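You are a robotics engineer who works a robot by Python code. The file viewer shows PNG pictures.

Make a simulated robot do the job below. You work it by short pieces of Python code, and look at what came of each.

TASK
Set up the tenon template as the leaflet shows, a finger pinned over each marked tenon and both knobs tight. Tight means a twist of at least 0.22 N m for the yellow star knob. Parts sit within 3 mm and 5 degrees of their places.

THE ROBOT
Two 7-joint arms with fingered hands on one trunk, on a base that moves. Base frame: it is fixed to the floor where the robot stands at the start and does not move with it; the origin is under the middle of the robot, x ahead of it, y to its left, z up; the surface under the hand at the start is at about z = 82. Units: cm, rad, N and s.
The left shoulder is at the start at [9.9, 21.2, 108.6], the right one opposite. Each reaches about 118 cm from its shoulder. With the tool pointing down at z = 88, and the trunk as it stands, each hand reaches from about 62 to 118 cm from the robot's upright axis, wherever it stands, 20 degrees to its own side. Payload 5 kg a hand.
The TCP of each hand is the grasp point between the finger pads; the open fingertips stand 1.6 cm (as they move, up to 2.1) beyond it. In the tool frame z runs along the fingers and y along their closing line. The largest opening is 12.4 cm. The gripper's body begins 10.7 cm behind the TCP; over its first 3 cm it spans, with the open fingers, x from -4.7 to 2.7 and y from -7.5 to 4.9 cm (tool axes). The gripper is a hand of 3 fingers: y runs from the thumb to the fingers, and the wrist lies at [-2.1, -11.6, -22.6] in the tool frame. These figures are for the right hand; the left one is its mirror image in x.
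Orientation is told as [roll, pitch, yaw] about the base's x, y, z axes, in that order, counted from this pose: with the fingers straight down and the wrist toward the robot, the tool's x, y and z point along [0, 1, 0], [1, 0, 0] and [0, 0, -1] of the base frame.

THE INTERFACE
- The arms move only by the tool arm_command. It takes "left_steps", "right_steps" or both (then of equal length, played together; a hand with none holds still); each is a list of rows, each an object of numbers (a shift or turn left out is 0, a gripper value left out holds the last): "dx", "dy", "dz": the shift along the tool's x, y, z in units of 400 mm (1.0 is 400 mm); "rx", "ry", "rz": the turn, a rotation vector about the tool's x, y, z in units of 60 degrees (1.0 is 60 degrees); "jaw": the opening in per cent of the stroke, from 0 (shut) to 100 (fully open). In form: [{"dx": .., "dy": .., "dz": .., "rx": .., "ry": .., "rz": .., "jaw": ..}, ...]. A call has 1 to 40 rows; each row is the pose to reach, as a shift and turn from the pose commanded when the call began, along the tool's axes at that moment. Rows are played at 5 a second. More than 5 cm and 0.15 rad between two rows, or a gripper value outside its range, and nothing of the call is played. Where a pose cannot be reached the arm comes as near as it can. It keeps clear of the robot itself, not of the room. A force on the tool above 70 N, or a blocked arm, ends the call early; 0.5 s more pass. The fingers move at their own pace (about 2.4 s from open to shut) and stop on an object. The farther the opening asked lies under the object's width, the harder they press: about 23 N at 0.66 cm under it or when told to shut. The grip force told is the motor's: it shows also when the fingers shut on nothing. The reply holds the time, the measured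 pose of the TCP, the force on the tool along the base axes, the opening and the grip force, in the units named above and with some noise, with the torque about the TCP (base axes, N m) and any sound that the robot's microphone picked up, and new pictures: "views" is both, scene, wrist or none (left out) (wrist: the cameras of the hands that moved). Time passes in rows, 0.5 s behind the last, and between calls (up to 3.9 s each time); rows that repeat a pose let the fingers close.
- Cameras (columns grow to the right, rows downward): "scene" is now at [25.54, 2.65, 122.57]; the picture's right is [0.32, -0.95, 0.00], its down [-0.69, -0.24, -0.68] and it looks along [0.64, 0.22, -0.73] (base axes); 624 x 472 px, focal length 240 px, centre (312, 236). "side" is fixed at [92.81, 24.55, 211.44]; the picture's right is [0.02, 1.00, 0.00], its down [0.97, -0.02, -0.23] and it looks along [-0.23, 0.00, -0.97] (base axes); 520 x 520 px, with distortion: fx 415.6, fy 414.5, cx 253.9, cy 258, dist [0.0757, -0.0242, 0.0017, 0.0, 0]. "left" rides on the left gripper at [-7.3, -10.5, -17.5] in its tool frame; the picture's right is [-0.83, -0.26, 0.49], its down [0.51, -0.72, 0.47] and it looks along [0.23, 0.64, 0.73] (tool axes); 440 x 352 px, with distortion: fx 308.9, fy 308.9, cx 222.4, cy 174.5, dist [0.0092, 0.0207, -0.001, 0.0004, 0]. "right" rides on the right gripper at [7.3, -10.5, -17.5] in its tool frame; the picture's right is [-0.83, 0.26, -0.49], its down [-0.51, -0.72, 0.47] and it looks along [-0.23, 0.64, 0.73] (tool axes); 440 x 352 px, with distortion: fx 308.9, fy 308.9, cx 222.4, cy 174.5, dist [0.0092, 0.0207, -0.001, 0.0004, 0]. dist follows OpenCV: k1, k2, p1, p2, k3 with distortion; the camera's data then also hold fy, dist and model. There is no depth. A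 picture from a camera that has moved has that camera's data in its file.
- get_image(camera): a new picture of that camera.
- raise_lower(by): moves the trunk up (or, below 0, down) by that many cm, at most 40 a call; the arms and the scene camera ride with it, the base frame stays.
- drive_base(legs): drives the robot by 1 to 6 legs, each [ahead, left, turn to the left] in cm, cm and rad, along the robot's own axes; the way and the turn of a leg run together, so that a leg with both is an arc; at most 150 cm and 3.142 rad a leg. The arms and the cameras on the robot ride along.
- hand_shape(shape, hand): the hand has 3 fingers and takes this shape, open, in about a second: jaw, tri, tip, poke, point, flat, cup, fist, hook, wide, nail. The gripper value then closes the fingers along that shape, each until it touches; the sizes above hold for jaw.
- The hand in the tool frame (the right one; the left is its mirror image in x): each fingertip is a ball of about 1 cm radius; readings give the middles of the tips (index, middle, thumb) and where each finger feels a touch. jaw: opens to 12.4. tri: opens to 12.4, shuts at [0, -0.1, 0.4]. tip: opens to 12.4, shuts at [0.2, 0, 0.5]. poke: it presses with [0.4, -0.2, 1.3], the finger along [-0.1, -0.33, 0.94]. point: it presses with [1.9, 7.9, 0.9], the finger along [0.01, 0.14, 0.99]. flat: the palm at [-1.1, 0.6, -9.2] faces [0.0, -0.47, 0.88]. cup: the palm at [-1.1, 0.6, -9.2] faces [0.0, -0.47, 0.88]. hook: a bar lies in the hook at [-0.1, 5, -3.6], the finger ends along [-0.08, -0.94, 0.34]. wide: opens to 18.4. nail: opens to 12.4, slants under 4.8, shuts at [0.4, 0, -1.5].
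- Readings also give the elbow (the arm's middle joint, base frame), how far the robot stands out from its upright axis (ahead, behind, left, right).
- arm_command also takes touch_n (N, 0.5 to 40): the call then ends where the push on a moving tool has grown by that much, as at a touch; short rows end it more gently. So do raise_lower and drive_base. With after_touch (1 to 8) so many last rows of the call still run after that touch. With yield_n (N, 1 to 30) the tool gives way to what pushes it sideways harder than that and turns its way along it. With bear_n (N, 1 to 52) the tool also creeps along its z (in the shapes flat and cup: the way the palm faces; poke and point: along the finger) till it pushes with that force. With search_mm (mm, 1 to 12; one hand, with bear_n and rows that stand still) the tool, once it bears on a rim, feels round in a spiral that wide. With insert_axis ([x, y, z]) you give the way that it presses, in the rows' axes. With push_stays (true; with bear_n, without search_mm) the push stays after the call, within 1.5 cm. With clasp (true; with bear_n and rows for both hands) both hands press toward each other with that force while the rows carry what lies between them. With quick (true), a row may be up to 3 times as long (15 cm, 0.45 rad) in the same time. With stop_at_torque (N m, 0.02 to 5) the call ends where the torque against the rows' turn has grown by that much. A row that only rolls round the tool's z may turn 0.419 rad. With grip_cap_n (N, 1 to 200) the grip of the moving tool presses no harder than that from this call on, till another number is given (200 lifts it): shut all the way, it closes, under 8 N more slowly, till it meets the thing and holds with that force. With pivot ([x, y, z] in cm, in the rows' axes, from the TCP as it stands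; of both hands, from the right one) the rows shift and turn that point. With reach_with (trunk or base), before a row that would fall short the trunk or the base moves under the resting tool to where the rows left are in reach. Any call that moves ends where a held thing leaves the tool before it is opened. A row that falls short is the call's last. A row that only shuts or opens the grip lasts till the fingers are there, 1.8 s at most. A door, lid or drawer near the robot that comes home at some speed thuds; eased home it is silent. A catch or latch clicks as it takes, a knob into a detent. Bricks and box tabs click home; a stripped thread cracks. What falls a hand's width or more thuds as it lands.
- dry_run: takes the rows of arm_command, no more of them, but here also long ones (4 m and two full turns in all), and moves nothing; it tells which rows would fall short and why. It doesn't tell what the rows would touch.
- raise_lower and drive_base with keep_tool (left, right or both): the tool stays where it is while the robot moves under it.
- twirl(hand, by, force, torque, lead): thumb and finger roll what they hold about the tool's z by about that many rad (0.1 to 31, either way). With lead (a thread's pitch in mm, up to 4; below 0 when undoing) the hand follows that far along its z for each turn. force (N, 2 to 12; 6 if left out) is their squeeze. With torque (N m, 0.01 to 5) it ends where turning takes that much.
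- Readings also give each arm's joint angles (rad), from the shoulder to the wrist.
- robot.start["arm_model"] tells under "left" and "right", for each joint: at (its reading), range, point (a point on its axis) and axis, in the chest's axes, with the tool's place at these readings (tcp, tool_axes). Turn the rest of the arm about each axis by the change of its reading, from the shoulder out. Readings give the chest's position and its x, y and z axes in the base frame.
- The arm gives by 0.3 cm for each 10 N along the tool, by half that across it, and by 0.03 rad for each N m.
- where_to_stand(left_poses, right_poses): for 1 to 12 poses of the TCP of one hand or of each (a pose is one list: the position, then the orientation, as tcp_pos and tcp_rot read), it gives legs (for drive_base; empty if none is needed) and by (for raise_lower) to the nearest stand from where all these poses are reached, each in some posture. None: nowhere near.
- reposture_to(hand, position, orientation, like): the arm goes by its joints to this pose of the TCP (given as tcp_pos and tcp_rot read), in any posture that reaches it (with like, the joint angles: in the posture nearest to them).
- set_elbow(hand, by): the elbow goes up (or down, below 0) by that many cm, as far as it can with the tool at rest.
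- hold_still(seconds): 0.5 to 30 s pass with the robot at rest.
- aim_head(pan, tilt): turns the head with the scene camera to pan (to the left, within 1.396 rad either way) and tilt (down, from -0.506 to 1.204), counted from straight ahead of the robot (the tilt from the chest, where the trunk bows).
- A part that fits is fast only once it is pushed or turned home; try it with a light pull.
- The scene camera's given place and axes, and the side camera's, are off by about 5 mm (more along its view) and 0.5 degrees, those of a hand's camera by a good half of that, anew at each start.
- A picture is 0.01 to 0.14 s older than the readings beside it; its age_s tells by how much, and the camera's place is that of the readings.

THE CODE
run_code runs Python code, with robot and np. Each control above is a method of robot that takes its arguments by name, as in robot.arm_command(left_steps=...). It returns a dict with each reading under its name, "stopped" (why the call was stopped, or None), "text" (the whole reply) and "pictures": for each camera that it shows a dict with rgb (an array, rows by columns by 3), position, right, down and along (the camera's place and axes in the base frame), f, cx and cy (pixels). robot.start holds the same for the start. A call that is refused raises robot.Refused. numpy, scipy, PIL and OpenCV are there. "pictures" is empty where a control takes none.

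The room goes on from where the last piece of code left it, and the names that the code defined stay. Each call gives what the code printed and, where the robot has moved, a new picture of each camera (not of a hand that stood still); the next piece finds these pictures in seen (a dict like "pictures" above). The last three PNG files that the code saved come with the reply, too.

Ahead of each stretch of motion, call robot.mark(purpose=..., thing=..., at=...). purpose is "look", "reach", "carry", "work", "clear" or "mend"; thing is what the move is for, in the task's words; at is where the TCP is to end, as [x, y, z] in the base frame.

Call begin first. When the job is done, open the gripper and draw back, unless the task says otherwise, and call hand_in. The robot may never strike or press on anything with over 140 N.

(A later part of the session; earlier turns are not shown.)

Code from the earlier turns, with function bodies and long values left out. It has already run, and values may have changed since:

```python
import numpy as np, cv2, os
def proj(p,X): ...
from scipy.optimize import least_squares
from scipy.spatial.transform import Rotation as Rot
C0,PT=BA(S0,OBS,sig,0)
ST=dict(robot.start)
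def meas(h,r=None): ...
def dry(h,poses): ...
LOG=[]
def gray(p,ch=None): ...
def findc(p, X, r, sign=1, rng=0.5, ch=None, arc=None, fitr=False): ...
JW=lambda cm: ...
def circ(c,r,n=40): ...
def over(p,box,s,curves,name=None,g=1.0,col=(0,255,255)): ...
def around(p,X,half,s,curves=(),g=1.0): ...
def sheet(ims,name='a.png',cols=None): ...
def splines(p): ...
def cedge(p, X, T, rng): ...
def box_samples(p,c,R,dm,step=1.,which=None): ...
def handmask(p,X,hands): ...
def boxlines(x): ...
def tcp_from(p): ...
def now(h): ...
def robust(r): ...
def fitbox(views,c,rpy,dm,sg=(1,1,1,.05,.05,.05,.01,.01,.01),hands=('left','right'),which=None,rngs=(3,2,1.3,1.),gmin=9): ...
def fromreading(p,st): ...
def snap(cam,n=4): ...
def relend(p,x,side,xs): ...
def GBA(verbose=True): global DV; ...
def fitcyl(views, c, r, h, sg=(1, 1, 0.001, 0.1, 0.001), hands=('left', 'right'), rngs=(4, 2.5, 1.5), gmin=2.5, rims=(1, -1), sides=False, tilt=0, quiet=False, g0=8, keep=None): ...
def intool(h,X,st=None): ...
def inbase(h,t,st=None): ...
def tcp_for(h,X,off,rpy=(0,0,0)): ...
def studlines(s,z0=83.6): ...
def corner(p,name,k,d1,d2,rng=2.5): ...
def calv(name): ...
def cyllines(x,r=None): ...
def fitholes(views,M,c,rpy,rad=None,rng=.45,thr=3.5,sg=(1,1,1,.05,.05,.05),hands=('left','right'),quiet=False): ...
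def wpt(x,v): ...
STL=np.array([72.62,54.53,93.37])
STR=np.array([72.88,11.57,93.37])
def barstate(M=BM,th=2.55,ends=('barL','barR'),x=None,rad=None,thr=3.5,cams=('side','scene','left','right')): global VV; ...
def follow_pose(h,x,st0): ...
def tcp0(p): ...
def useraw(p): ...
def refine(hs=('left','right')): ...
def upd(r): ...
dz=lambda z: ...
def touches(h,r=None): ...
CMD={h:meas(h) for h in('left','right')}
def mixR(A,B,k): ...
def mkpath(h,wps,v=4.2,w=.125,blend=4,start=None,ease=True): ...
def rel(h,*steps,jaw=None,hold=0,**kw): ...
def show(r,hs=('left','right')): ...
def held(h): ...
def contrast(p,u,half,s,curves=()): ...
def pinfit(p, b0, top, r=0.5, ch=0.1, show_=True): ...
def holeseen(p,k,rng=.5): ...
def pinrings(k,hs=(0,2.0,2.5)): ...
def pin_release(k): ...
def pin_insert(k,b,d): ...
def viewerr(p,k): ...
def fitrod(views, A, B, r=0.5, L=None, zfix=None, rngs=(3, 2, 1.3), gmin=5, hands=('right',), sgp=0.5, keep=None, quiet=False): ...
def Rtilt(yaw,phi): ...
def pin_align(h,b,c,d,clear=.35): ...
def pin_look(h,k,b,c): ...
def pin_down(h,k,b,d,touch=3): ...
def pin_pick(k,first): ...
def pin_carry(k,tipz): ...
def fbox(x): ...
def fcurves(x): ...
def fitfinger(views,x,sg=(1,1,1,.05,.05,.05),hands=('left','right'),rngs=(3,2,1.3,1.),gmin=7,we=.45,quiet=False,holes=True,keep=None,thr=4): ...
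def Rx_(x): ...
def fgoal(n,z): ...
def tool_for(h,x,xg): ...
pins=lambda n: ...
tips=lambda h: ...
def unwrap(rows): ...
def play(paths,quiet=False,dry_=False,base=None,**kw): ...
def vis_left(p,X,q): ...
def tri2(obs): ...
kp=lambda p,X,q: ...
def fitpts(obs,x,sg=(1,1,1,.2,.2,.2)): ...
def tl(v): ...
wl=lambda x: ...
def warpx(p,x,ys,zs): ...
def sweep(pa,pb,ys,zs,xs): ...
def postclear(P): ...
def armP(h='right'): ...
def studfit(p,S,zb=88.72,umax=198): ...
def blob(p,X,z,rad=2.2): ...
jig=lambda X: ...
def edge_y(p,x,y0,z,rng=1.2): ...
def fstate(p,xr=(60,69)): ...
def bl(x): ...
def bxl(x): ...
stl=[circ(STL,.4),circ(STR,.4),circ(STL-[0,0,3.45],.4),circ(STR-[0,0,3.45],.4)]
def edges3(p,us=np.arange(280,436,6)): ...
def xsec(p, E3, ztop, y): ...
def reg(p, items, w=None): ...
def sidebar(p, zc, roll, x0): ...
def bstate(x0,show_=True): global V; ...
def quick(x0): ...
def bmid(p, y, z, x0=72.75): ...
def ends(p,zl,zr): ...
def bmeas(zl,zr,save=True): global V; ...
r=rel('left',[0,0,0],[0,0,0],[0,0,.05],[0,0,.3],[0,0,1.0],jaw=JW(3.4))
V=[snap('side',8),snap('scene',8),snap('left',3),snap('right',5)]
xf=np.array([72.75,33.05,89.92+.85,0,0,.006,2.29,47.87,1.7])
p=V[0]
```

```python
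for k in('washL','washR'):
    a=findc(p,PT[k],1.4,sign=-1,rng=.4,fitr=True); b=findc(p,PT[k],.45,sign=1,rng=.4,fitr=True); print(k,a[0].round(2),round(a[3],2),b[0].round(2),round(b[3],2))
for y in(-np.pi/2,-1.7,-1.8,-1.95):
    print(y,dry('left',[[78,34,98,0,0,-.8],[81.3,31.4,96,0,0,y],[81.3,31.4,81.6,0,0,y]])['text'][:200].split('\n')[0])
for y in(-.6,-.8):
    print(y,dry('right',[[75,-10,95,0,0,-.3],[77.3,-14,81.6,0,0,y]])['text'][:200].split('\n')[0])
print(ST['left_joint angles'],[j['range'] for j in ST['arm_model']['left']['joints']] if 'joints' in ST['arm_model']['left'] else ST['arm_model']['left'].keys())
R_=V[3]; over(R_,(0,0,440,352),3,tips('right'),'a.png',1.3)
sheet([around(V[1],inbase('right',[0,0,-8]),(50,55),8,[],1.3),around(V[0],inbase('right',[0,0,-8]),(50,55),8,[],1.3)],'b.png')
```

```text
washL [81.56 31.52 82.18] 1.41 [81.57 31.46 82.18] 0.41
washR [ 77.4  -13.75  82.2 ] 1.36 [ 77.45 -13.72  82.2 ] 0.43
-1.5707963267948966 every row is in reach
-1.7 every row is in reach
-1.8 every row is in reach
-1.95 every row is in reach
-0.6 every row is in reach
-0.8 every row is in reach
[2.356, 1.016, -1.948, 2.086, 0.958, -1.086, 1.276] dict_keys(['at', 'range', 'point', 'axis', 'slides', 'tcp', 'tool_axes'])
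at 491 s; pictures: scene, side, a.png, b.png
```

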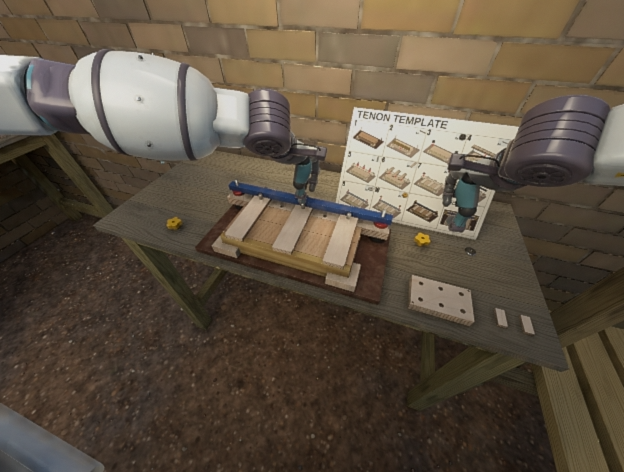

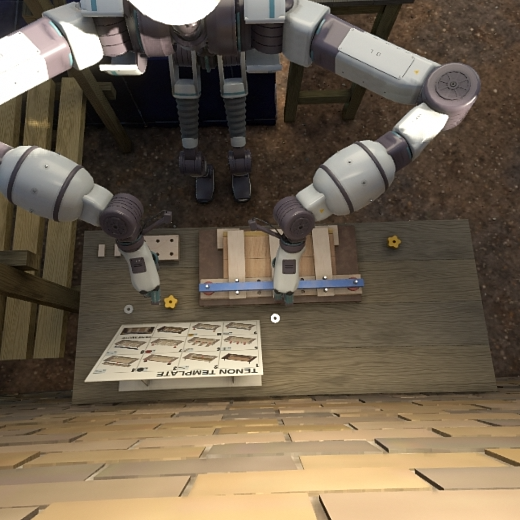

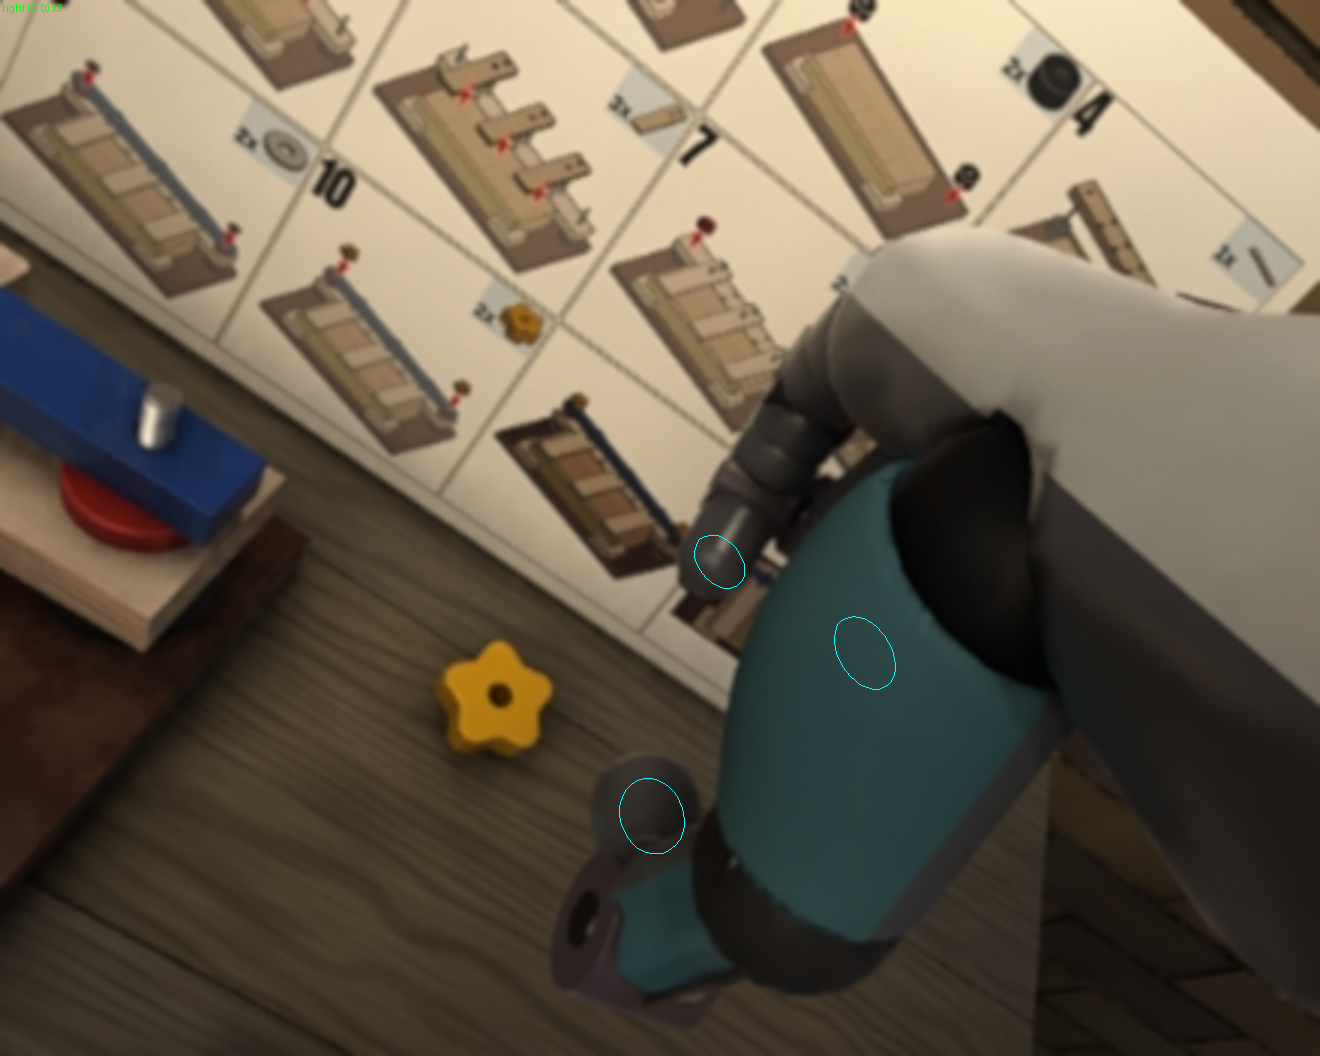

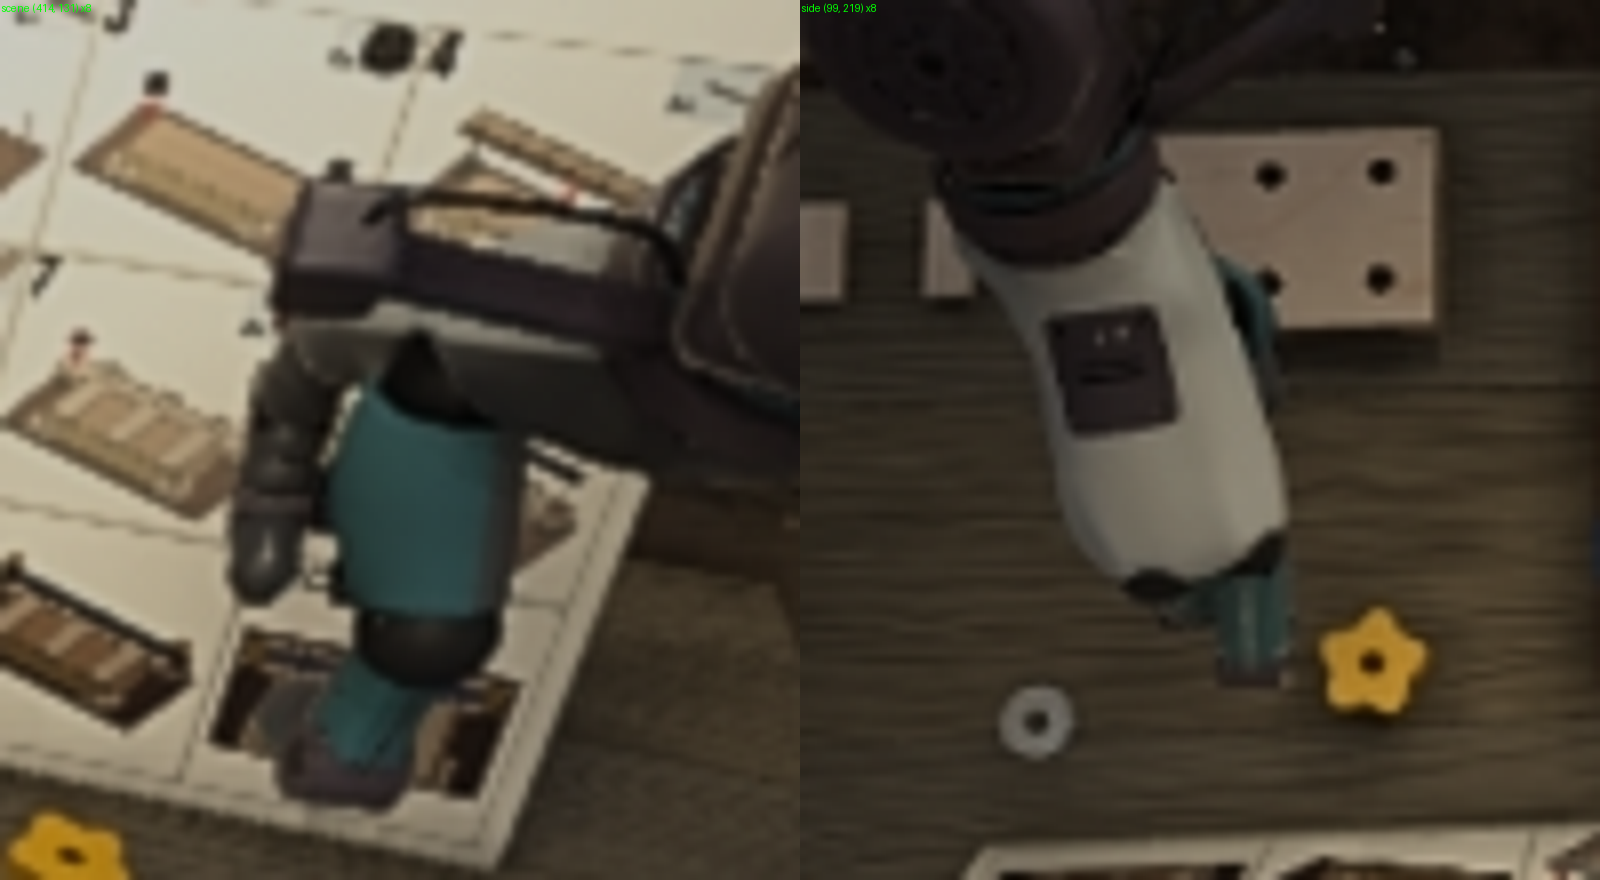

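```python
WL=np.array([81.57,31.48,82.15]); WR=np.array([77.43,-13.73,82.15])
EL=(0,0,-1.7); ER=(0,0,-.7)
tl=tcp_for('left',WL,[-.35,0,0],EL); tr=tcp_for('right',WR,[.35,0,0],ER); print(tl,tr)
pl=mkpath('left',[((73.5,32.6,96.5),(0,0,-.15)),((80.5,31.5,96),(0,0,-1.35)),((tl[0],tl[1],89.5),EL)],blend=3)
pr=mkpath('right',[((75.5,-11,91),(0,0,-.55),JW(3.9)),((tr[0],tr[1],84.0),ER,JW(3.9))],v=1.6,w=.07,blend=3)
print(len(pl),len(pr),play({'left':pl,'right':pr},dry_=True))
robot.mark(purpose='reach',thing='washers',at=[tr[0],tr[1],81.6])
r=play({'left':pl,'right':pr})
r=upd(robot.hand_shape(shape='nail',hand='left')); show(r,('left',))
print(postclear(armP()))
V=[snap('side',8),snap('scene',4),snap('left',4),snap('right',5)]
sheet([over(V[2],(0,0,440,352),2,tips('left')+[circ(WL,1.4)],None,1.3),over(V[3],(0,0,440,352),2,tips('right')+[circ(WR,1.4)],None,1.3)],'a.png')
print(fstate(V[0],(62,69)))
```

```text
[81.92 31.43 82.15] [ 77.2  -14.    82.15]
16 16 every row is in reach
t=495.1
 l pos [82.08, 31.6, 89.62] rot [0.0, -0.003, -1.699] F [-0.3, 0.2, 0.8] T [-0.02, 0.02, -0.02] gap 3.45/0.1 elb [46, 61, 118] tips [[-0.95,2.61,0.4],[1.62,2.65,0.46],[0.02,-2.69,0.3]]
 r pos [77.16, -14.12, 83.94] rot [-0.003, 0.004, -0.7] F [1.0, 0.0, 0.3] T [-0.01, 0.01, -0.02] gap 3.84/0.0 elb [45, -42, 125] tips [[0.34,3.01,-1.38],[-1.28,-0.46,-5.69],[0.37,-3.11,-1.59]]
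t=496.0
 l pos [82.06, 31.6, 89.62] rot [-0.002, -0.001, -1.698] F [-0.2, 0.0, 0.5] T [0.01, 0.01, -0.01] gap 11.25/0.1 elb [46, 61, 118] tips [[-0.09,6.66,0.45],[1.28,-0.28,-5.34],[0.02,-6.92,0.38]]
11.142480894350633
{0: (0.1, 0.007), 2: (-0.03, 0.021), 4: (0.11, 0.001)}
at 507 s; pictures: scene, right, left, side, a.png
```

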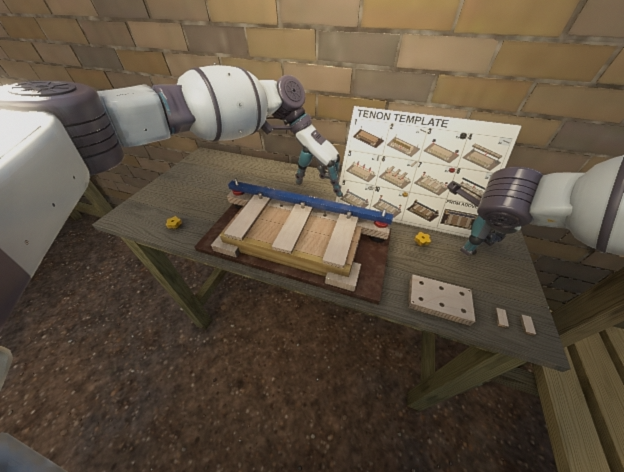

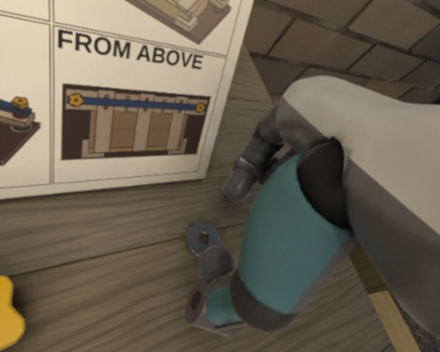

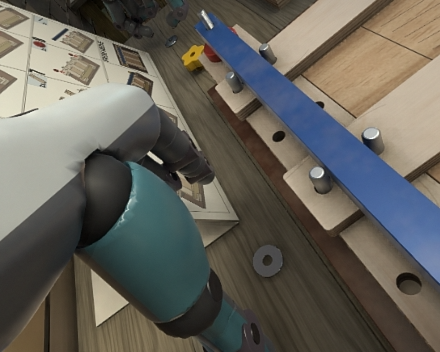

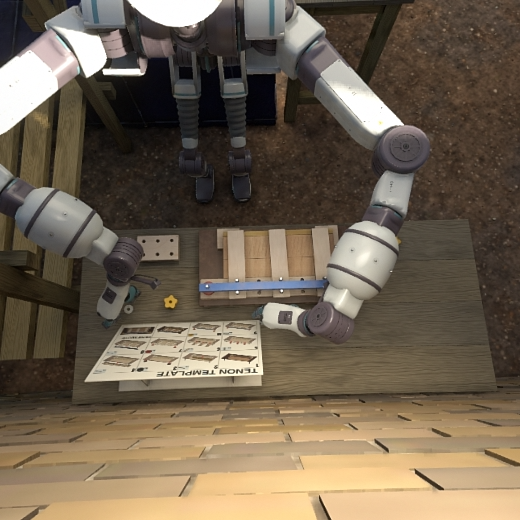

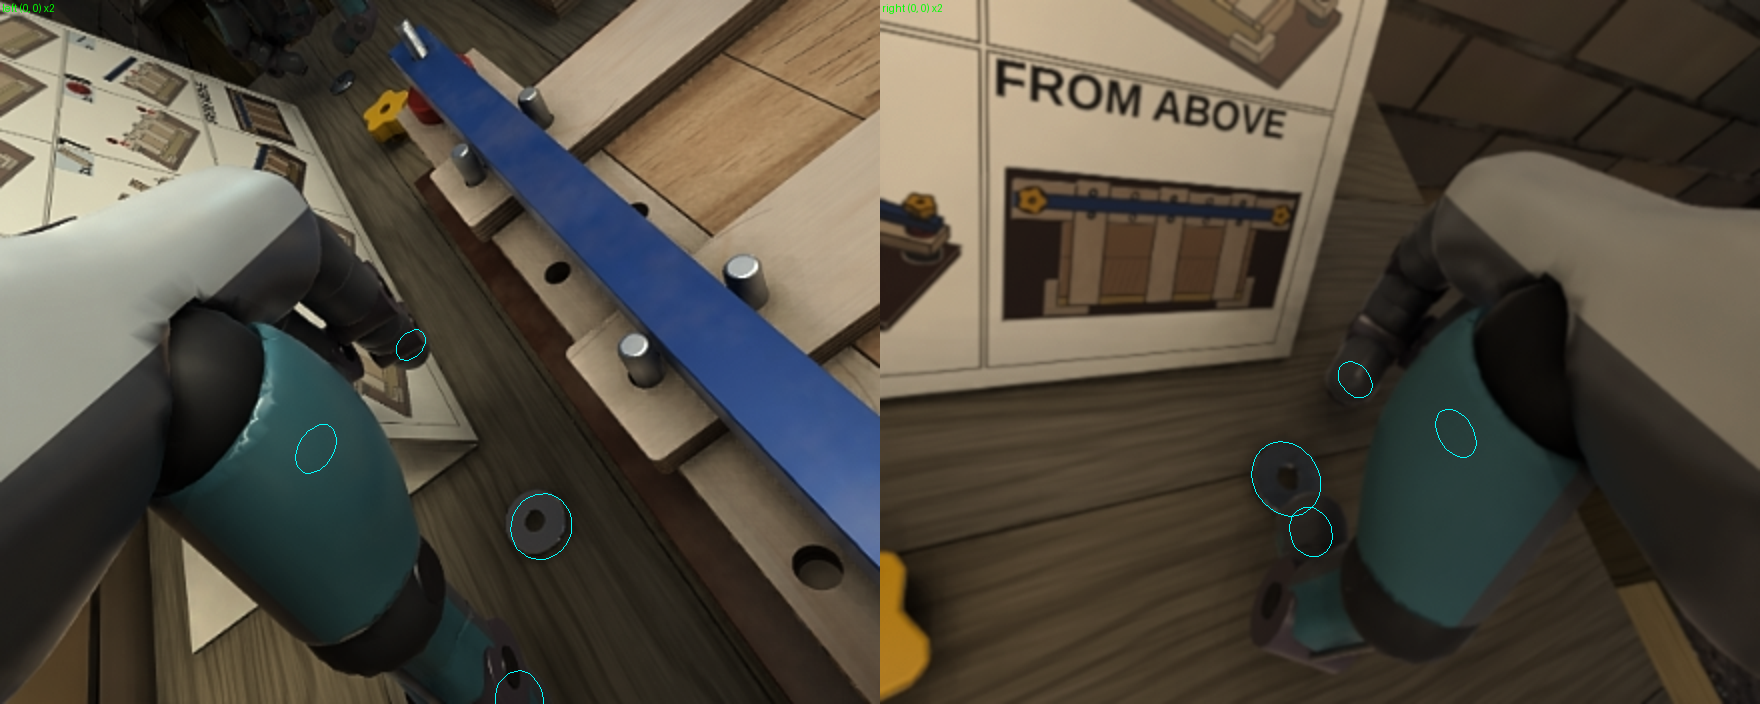

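```python
def wash(p,X,rng=.6):
    a=findc(p,X,.45,sign=1,rng=rng,fitr=True)
    th=np.linspace(0,2*np.pi,48,endpoint=False); c=a[0]
    for it in range(2):
        P_=c+np.c_[np.cos(th),np.sin(th),0*th]*1.4; T=np.c_[-np.sin(th),np.cos(th),0*th]
        u,nr,g=cedge(p,P_,T,3 if it==0 else 1.5); v=c-p['position']; far=(np.c_[np.cos(th),np.sin(th)]@v[:2]/np.linalg.norm(v[:2]))>-.35
        ok=(g>4)&far
        f=lambda d:((proj(p,np.r_[d[:2],X[2]]+np.c_[np.cos(th),np.sin(th),0*th][ok]*d[2])-u[ok])*nr[ok]).sum(1)
        d=least_squares(lambda d:np.r_[robust(f(d)/.4),(d[2]-1.4)/.02],np.r_[c[:2],1.4]).x; c=np.r_[d[:2],X[2]]
    print(p['cam'],'hole',a[0].round(2),round(a[3],2),'rim',c.round(2),round(d[2],2),ok.sum()); return a[0],c
hl,cl=wash(V[2],WL); hr,cr=wash(V[3],WR)
tl=tcp_for('left',cl,[-.4,0,0],EL)
robot.mark(purpose='reach',thing='washers',at=[tl[0],tl[1],81.6])
pl=mkpath('left',[((tl[0],tl[1],84.0),EL,JW(3.9))],v=.9)
r=play({'left':pl})
V[2]=snap('left',6); V[3]=snap('right',6)
hl,cl=wash(V[2],cl); hr,cr=wash(V[3],cr)
print(intool('left',cl),intool('left',hl),intool('right',cr),intool('right',hr))
sheet([around(V[2],cl,70,6,tips('left')+[circ(cl,1.4),circ(hl,.45)],1.6),around(V[3],cr,70,6,tips('right')+[circ(cr,1.4),circ(hr,.45)],1.6)],'a.png')
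```

```text
left hole [81.68 31.15 82.15] 0.46 rim [81.68 31.15 82.15] 1.38 30
right hole [ 77.4  -13.76  82.15] 0.43 rim [ 77.45 -13.74  82.15] 1.4 20
t=509.8
 l pos [82.11, 31.09, 84.03] rot [-0.002, -0.002, -1.697] F [0.6, 0.4, 0.6] T [-0.02, 0.01, 0.01] gap 3.93/0.1 elb [46, 60, 115] tips [[-0.37,2.85,-1.43],[1.32,-0.41,-5.57],[-0.19,-3.0,-1.56]]
left hole [81.64 31.03 82.15] 0.46 rim [81.65 31.04 82.15] 1.4 25
right hole [ 77.41 -13.77  82.15] 0.44 rim [ 77.44 -13.74  82.15] 1.41 20
[-0.45  0.1   1.88] [-0.46  0.12  1.88] [ 0.5  -0.02  1.77] [ 0.47 -0.03  1.77]
at 510 s; pictures: scene, left, side, a.png
```

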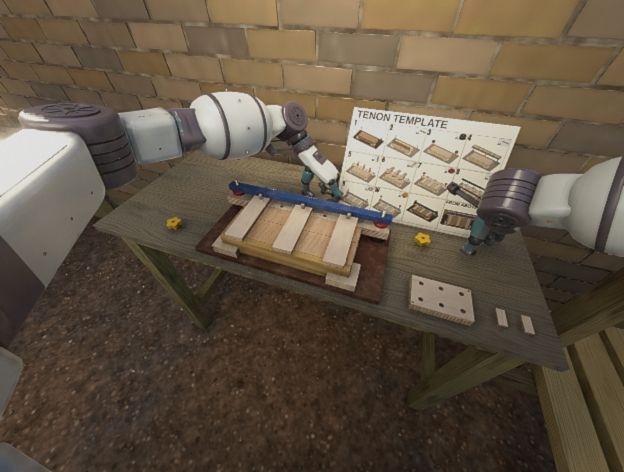

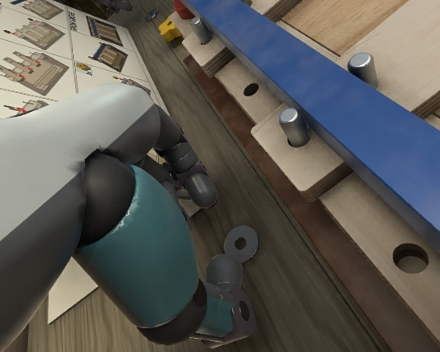

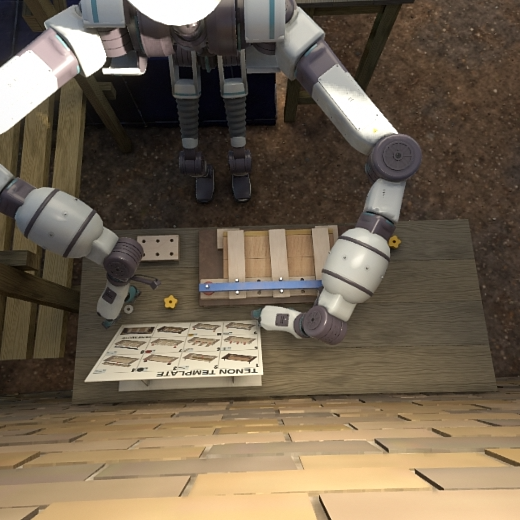

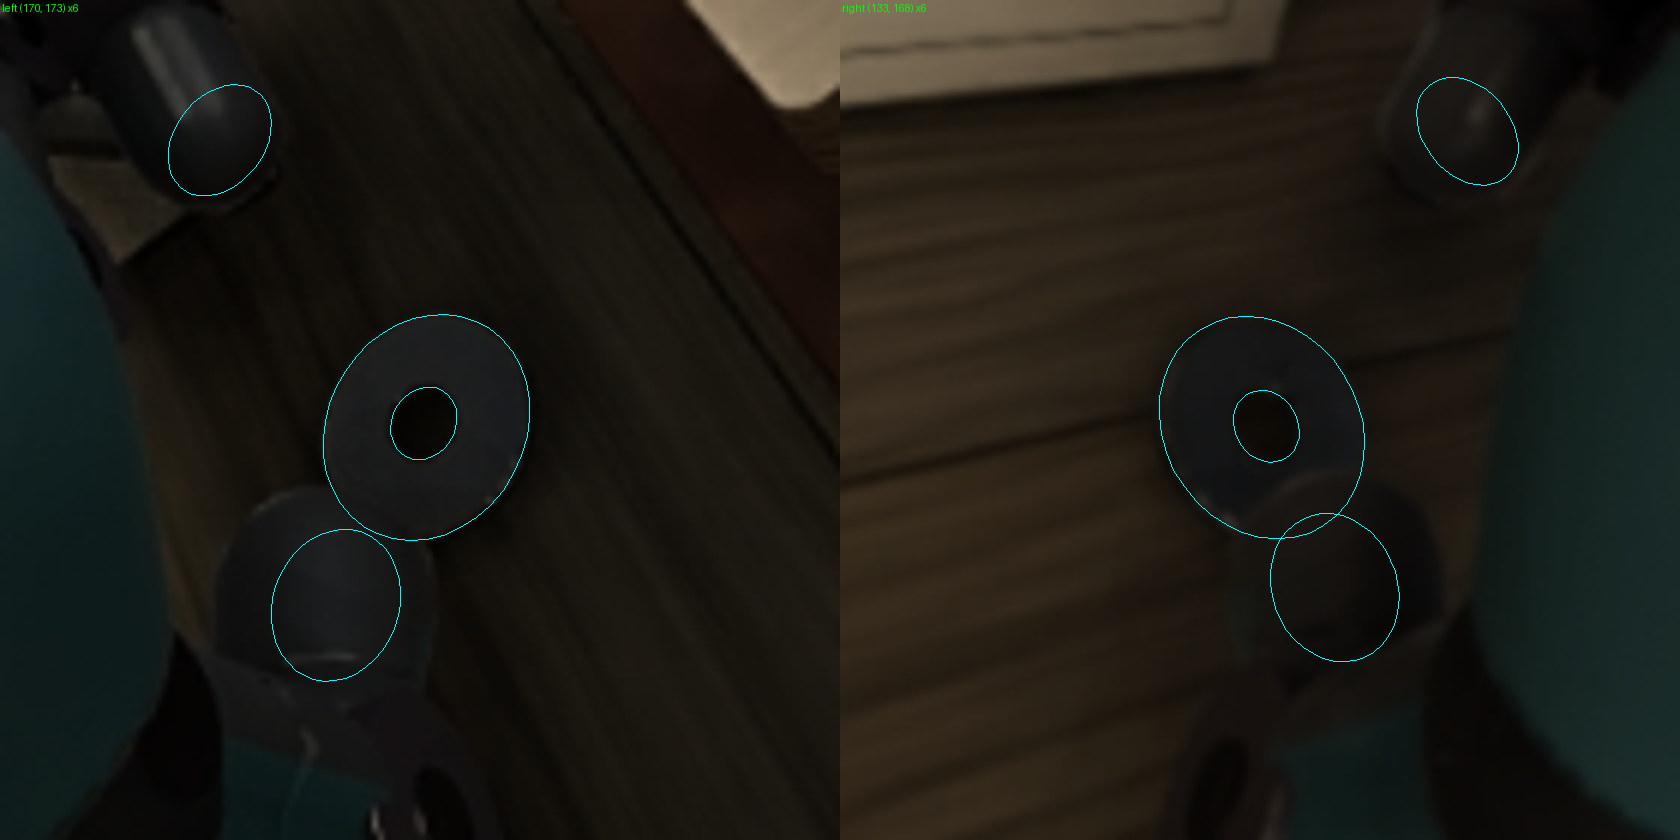

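```python
def relp(h,*steps,jaw=None,hold=0):
    pos,R=CMD[h]; P_=[]
    for s in steps:
        s=np.r_[s,np.zeros(6-len(s))]; P_.append((pos+s[:3],Rot.from_rotvec(s[3:]).as_matrix()@R,jaw))
    return P_+[P_[-1]]*hold
dl=meas('left')[1]@np.array([-.07,0,0])+[0,0,-2.05]; dr=meas('right')[1]@np.array([.1,-.08,0])+[0,0,-1.95]
r=play({'left':relp('left',dl*.35,dl*.75,dl),'right':relp('right',dr*.35,dr*.75,dr)},quiet=True)
r=play({'left':relp('left',[0,0,0],hold=4),'right':relp('right',[0,0,0],hold=4)},bear_n=3)
print(touches('left'),touches('right'))
V[2]=snap('left',6); V[3]=snap('right',6)
zl=ST['left_tcp_pos'][2]+.36+.3; zr=ST['right_tcp_pos'][2]+.36+.3
hl,cl=wash(V[2],np.r_[cl[:2],zl]); hr,cr=wash(V[3],np.r_[cr[:2],zr])
print(intool('left',cl),intool('left',hl),intool('right',cr),intool('right',hr))
sheet([around(V[2],cl,70,6,tips('left')+[circ(cl,1.4),circ(hl,.45)],1.6),around(V[3],cr,70,6,tips('right')+[circ(cr,1.4),circ(hr,.45)],1.6)],'a.png')
```

```text
t=512.1
 l pos [82.15, 31.15, 81.59] rot [-0.0, -0.004, -1.7] F [1.1, 0.6, 0.5] T [-0.03, 0.0, -0.03] gap 3.9/0.0 elb [46, 60, 114] tips [[-0.37,2.85,-1.43],[1.26,-0.41,-5.74],[-0.19,-3.0,-1.56]]
 r pos [76.94, -13.94, 81.63] rot [0.0, -0.001, -0.702] F [0.2, -1.1, 3.9] T [-0.03, -0.11, 0.0] gap 3.87/0.1 elb [45, -41, 124] tips [[0.37,2.95,-1.49],[-1.28,-0.46,-5.69],[0.37,-3.11,-1.59]]
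  | left_mean force: [-1.03, 0.76, 1.08] | left_touch: [[-0.79, 2.38, -0.44], [2.49, 4.74, -3.12], -] | right_mean force: [0.36, -0.24, 1.67] | right_touch: [[0.91, 2.51, -0.44], -, -]
[array([-0.79,  2.38, -0.44]), array([ 2.49,  4.74, -3.12]), None] [array([ 0.91,  2.51, -0.44]), None, None]
left hole [81.69 31.15 82.25] 0.44 rim [81.7  31.13 82.25] 1.38 29
right hole [ 77.35 -13.68  82.29] 0.42 rim [ 77.32 -13.71  82.29] 1.38 29
[-0.44  0.08 -0.66] [-0.46  0.06 -0.66] [ 0.42  0.14 -0.66] [ 0.46  0.14 -0.66]
at 512 s; pictures: scene, right, left, side, a.png
```

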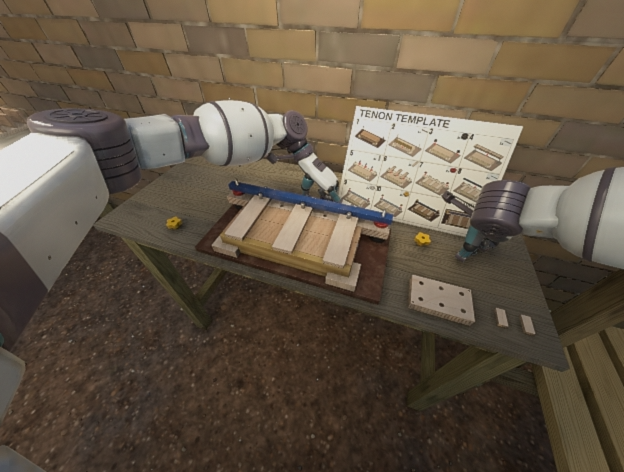

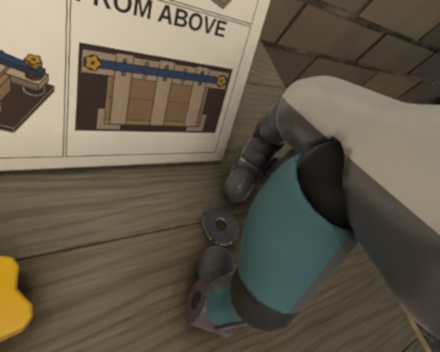

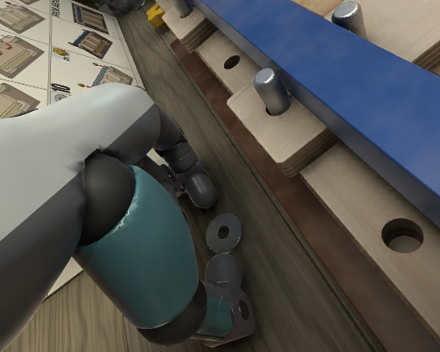

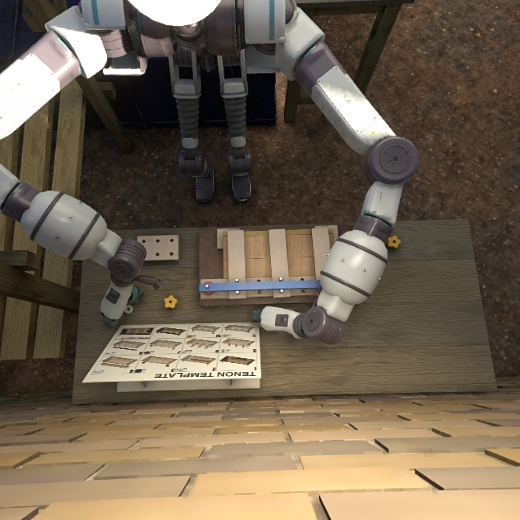

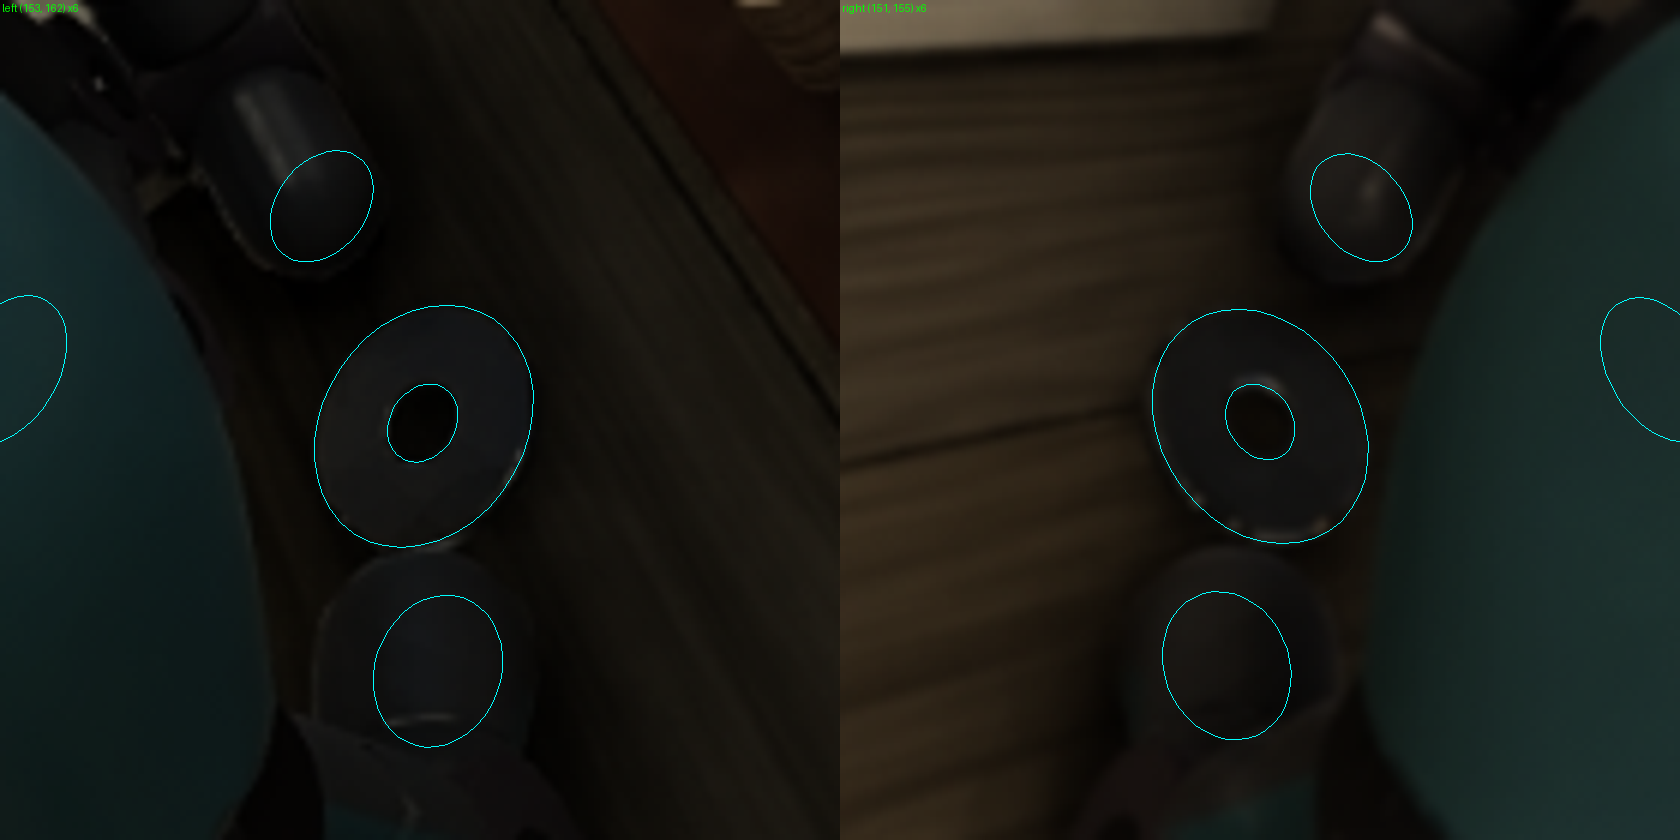

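```python
p0=V[0]; p1=snap('side',8); q1=snap('scene',4)
box=(75,305,285,400)
sheet([over(p0,box,8,[],None,1.0),over(p1,box,8,[],None,1.0)],'a.png',1)
import cv2
def shift(a,b,bx):
    A=gray(a)[bx[1]:bx[3],bx[0]:bx[2]].astype(np.float32); B=gray(b)[bx[1]:bx[3],bx[0]:bx[2]].astype(np.float32)
    return np.round(cv2.phaseCorrelate(A,B,cv2.createHanningWindow(A.shape[::-1],cv2.CV_32F))[0],2)
print(shift(p0,p1,(215,335,265,380)),shift(p0,p1,(100,335,150,380)),shift(p0,p1,(150,322,220,350)),shift(p0,p1,(150,355,220,390)))
around(q1,[84,26,86],(45,45),12,[],1.2).save('b.png')
```

```text
[-1.93  3.38] [-1.51  1.6 ] [-0.75  1.37] [-1.94  1.96]
at 512 s; pictures: a.png, b.png
```

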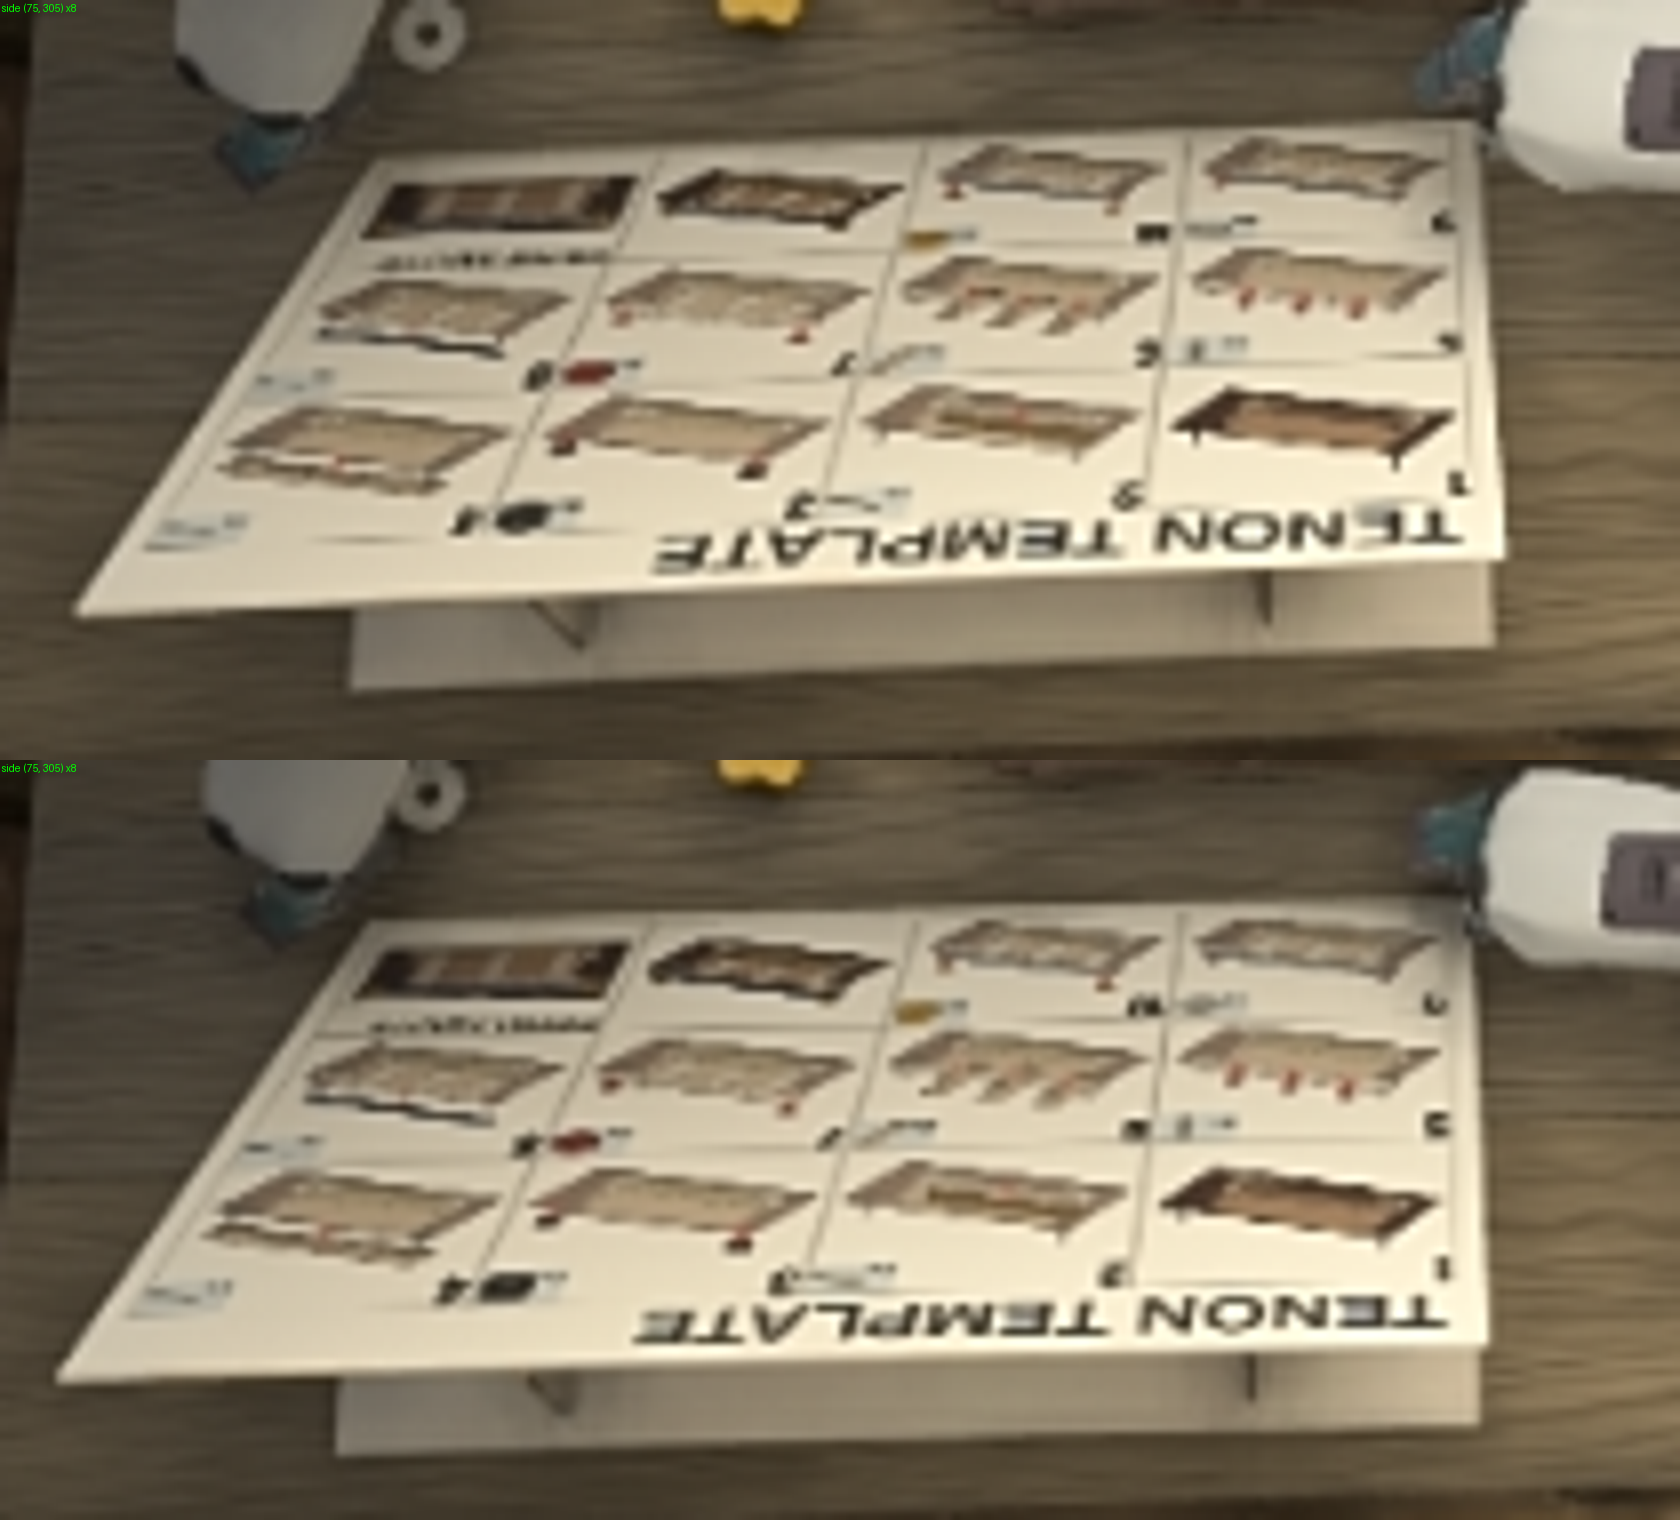

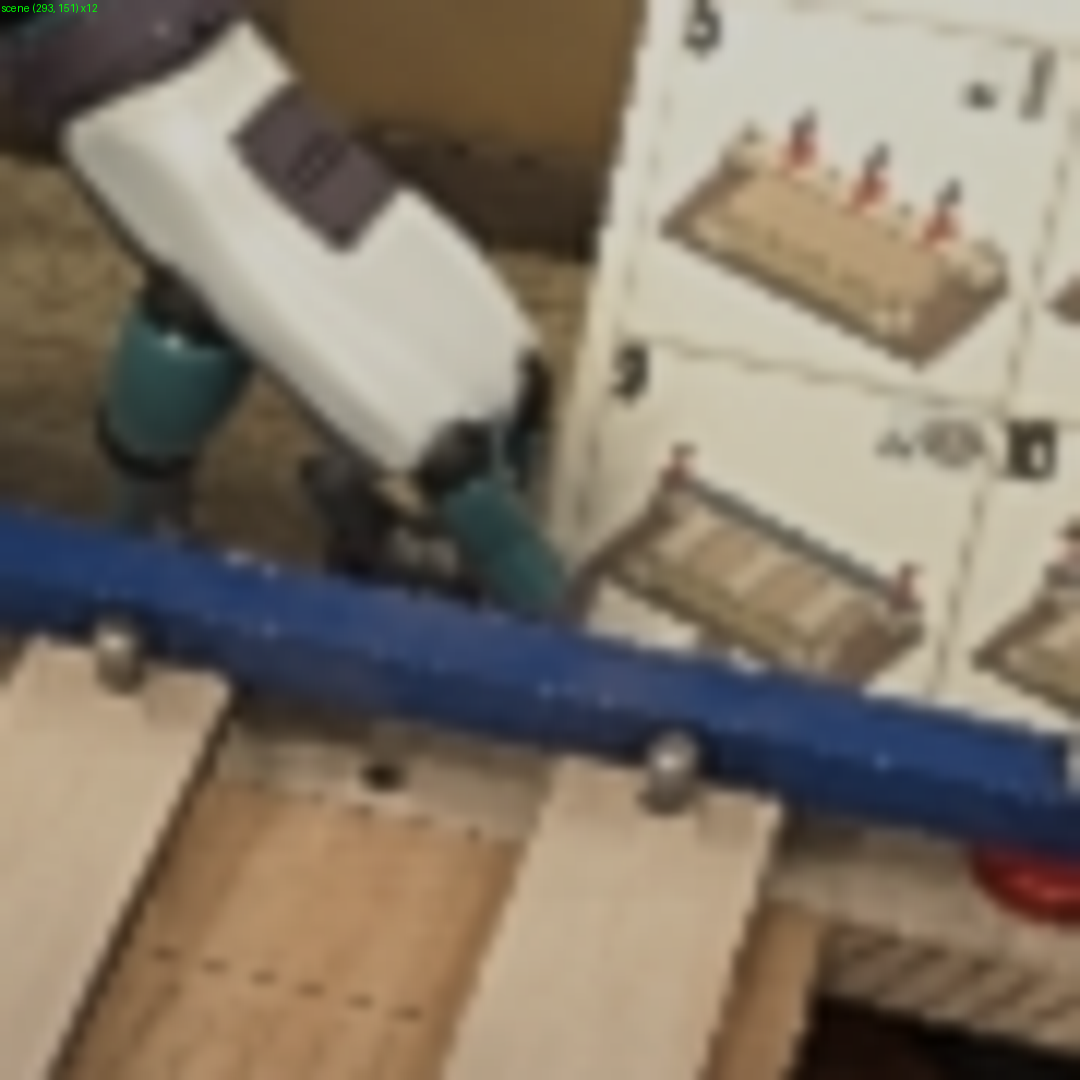

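```python
r=play({'left':relp('left',[0,0,0],jaw=0,hold=1),'right':relp('right',[0,0,0],jaw=0,hold=1)},bear_n=3,grip_cap_n=5)
print(touches('left'),touches('right'))
robot.mark(purpose='carry',thing='washers',at=[72.9,11.2,94.5])
st_=[[0,0,.6],[0,0,1.4],[0,0,2.2],[0,0,2.8]]
r=play({'left':relp('left',*[np.array(s)+np.array([-.1,.3,0])*s[2]/2.8 for s in st_]),'right':relp('right',*st_)})
print(touches('left'),touches('right'))
V[2]=snap('left',6); V[3]=snap('right',6)
cl=inbase('left',[-.42,0,-.8]); cr=inbase('right',[.42,0,-.8])
sheet([around(V[2],cl,70,6,tips('left')+[circ(cl,1.4)],1.6),around(V[3],cr,70,6,tips('right')+[circ(cr,1.4)],1.6)],'a.png')
```

```text
t=514.6
 l pos [82.13, 31.19, 81.55] rot [-0.001, -0.001, -1.699] F [0.1, 0.2, 1.5] T [0.03, 0.02, -0.03] gap 1.77/5.2 elb [46, 60, 114] tips [[-0.53,1.68,-1.41],[1.27,-0.26,-6.91],[-0.33,-2.29,-1.62]]
 r pos [76.93, -13.94, 81.63] rot [0.0, -0.0, -0.702] F [-0.7, -0.3, 2.3] T [-0.01, -0.07, -0.01] gap 1.86/5.0 elb [45, -41, 124] tips [[0.46,1.81,-1.39],[-1.27,-0.35,-6.83],[0.32,-2.31,-1.59]]
  | left_mean force: [0.17, 0.13, 2.92] | left_touch: [[-0.59, 1.14, -0.5], -, [-0.36, -1.61, -0.63]] | right_mean force: [-0.13, -0.77, 3.1] | right_touch: [[0.65, 1.24, -0.43], -, [0.3, -1.64, -0.56]]
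[array([-0.59,  1.14, -0.5 ]), None, array([-0.36, -1.61, -0.63])] [array([ 0.65,  1.24, -0.43]), None, array([ 0.3 , -1.64, -0.56])]
t=515.9
 l pos [81.8, 31.49, 84.27] rot [-0.001, -0.001, -1.698] F [0.2, 0.1, -0.2] T [0.0, 0.0, 0.02] gap 1.76/4.1 elb [45, 61, 115] tips [[-0.53,1.68,-1.41],[1.27,-0.26,-6.91],[-0.33,-2.29,-1.62]]
 r pos [77.03, -13.9, 84.3] rot [-0.0, 0.002, -0.701] F [-0.1, -0.6, -0.1] T [-0.01, 0.03, -0.03] gap 1.81/3.0 elb [45, -42, 125] tips [[0.46,1.81,-1.39],[-1.31,-0.37,-6.48],[0.32,-2.31,-1.59]]
  | left_touch: [[-0.61, 1.12, -0.44], -, [-0.38, -1.6, -0.62]] | right_touch: [[0.62, 1.2, -0.48], -, [0.39, -1.6, -0.63]]
[array([-0.61,  1.12, -0.44]), None, array([-0.38, -1.6 , -0.62])] [array([ 0.62,  1.2 , -0.48]), None, array([ 0.39, -1.6 , -0.63])]
at 516 s; pictures: scene, right, left, side, a.png
```

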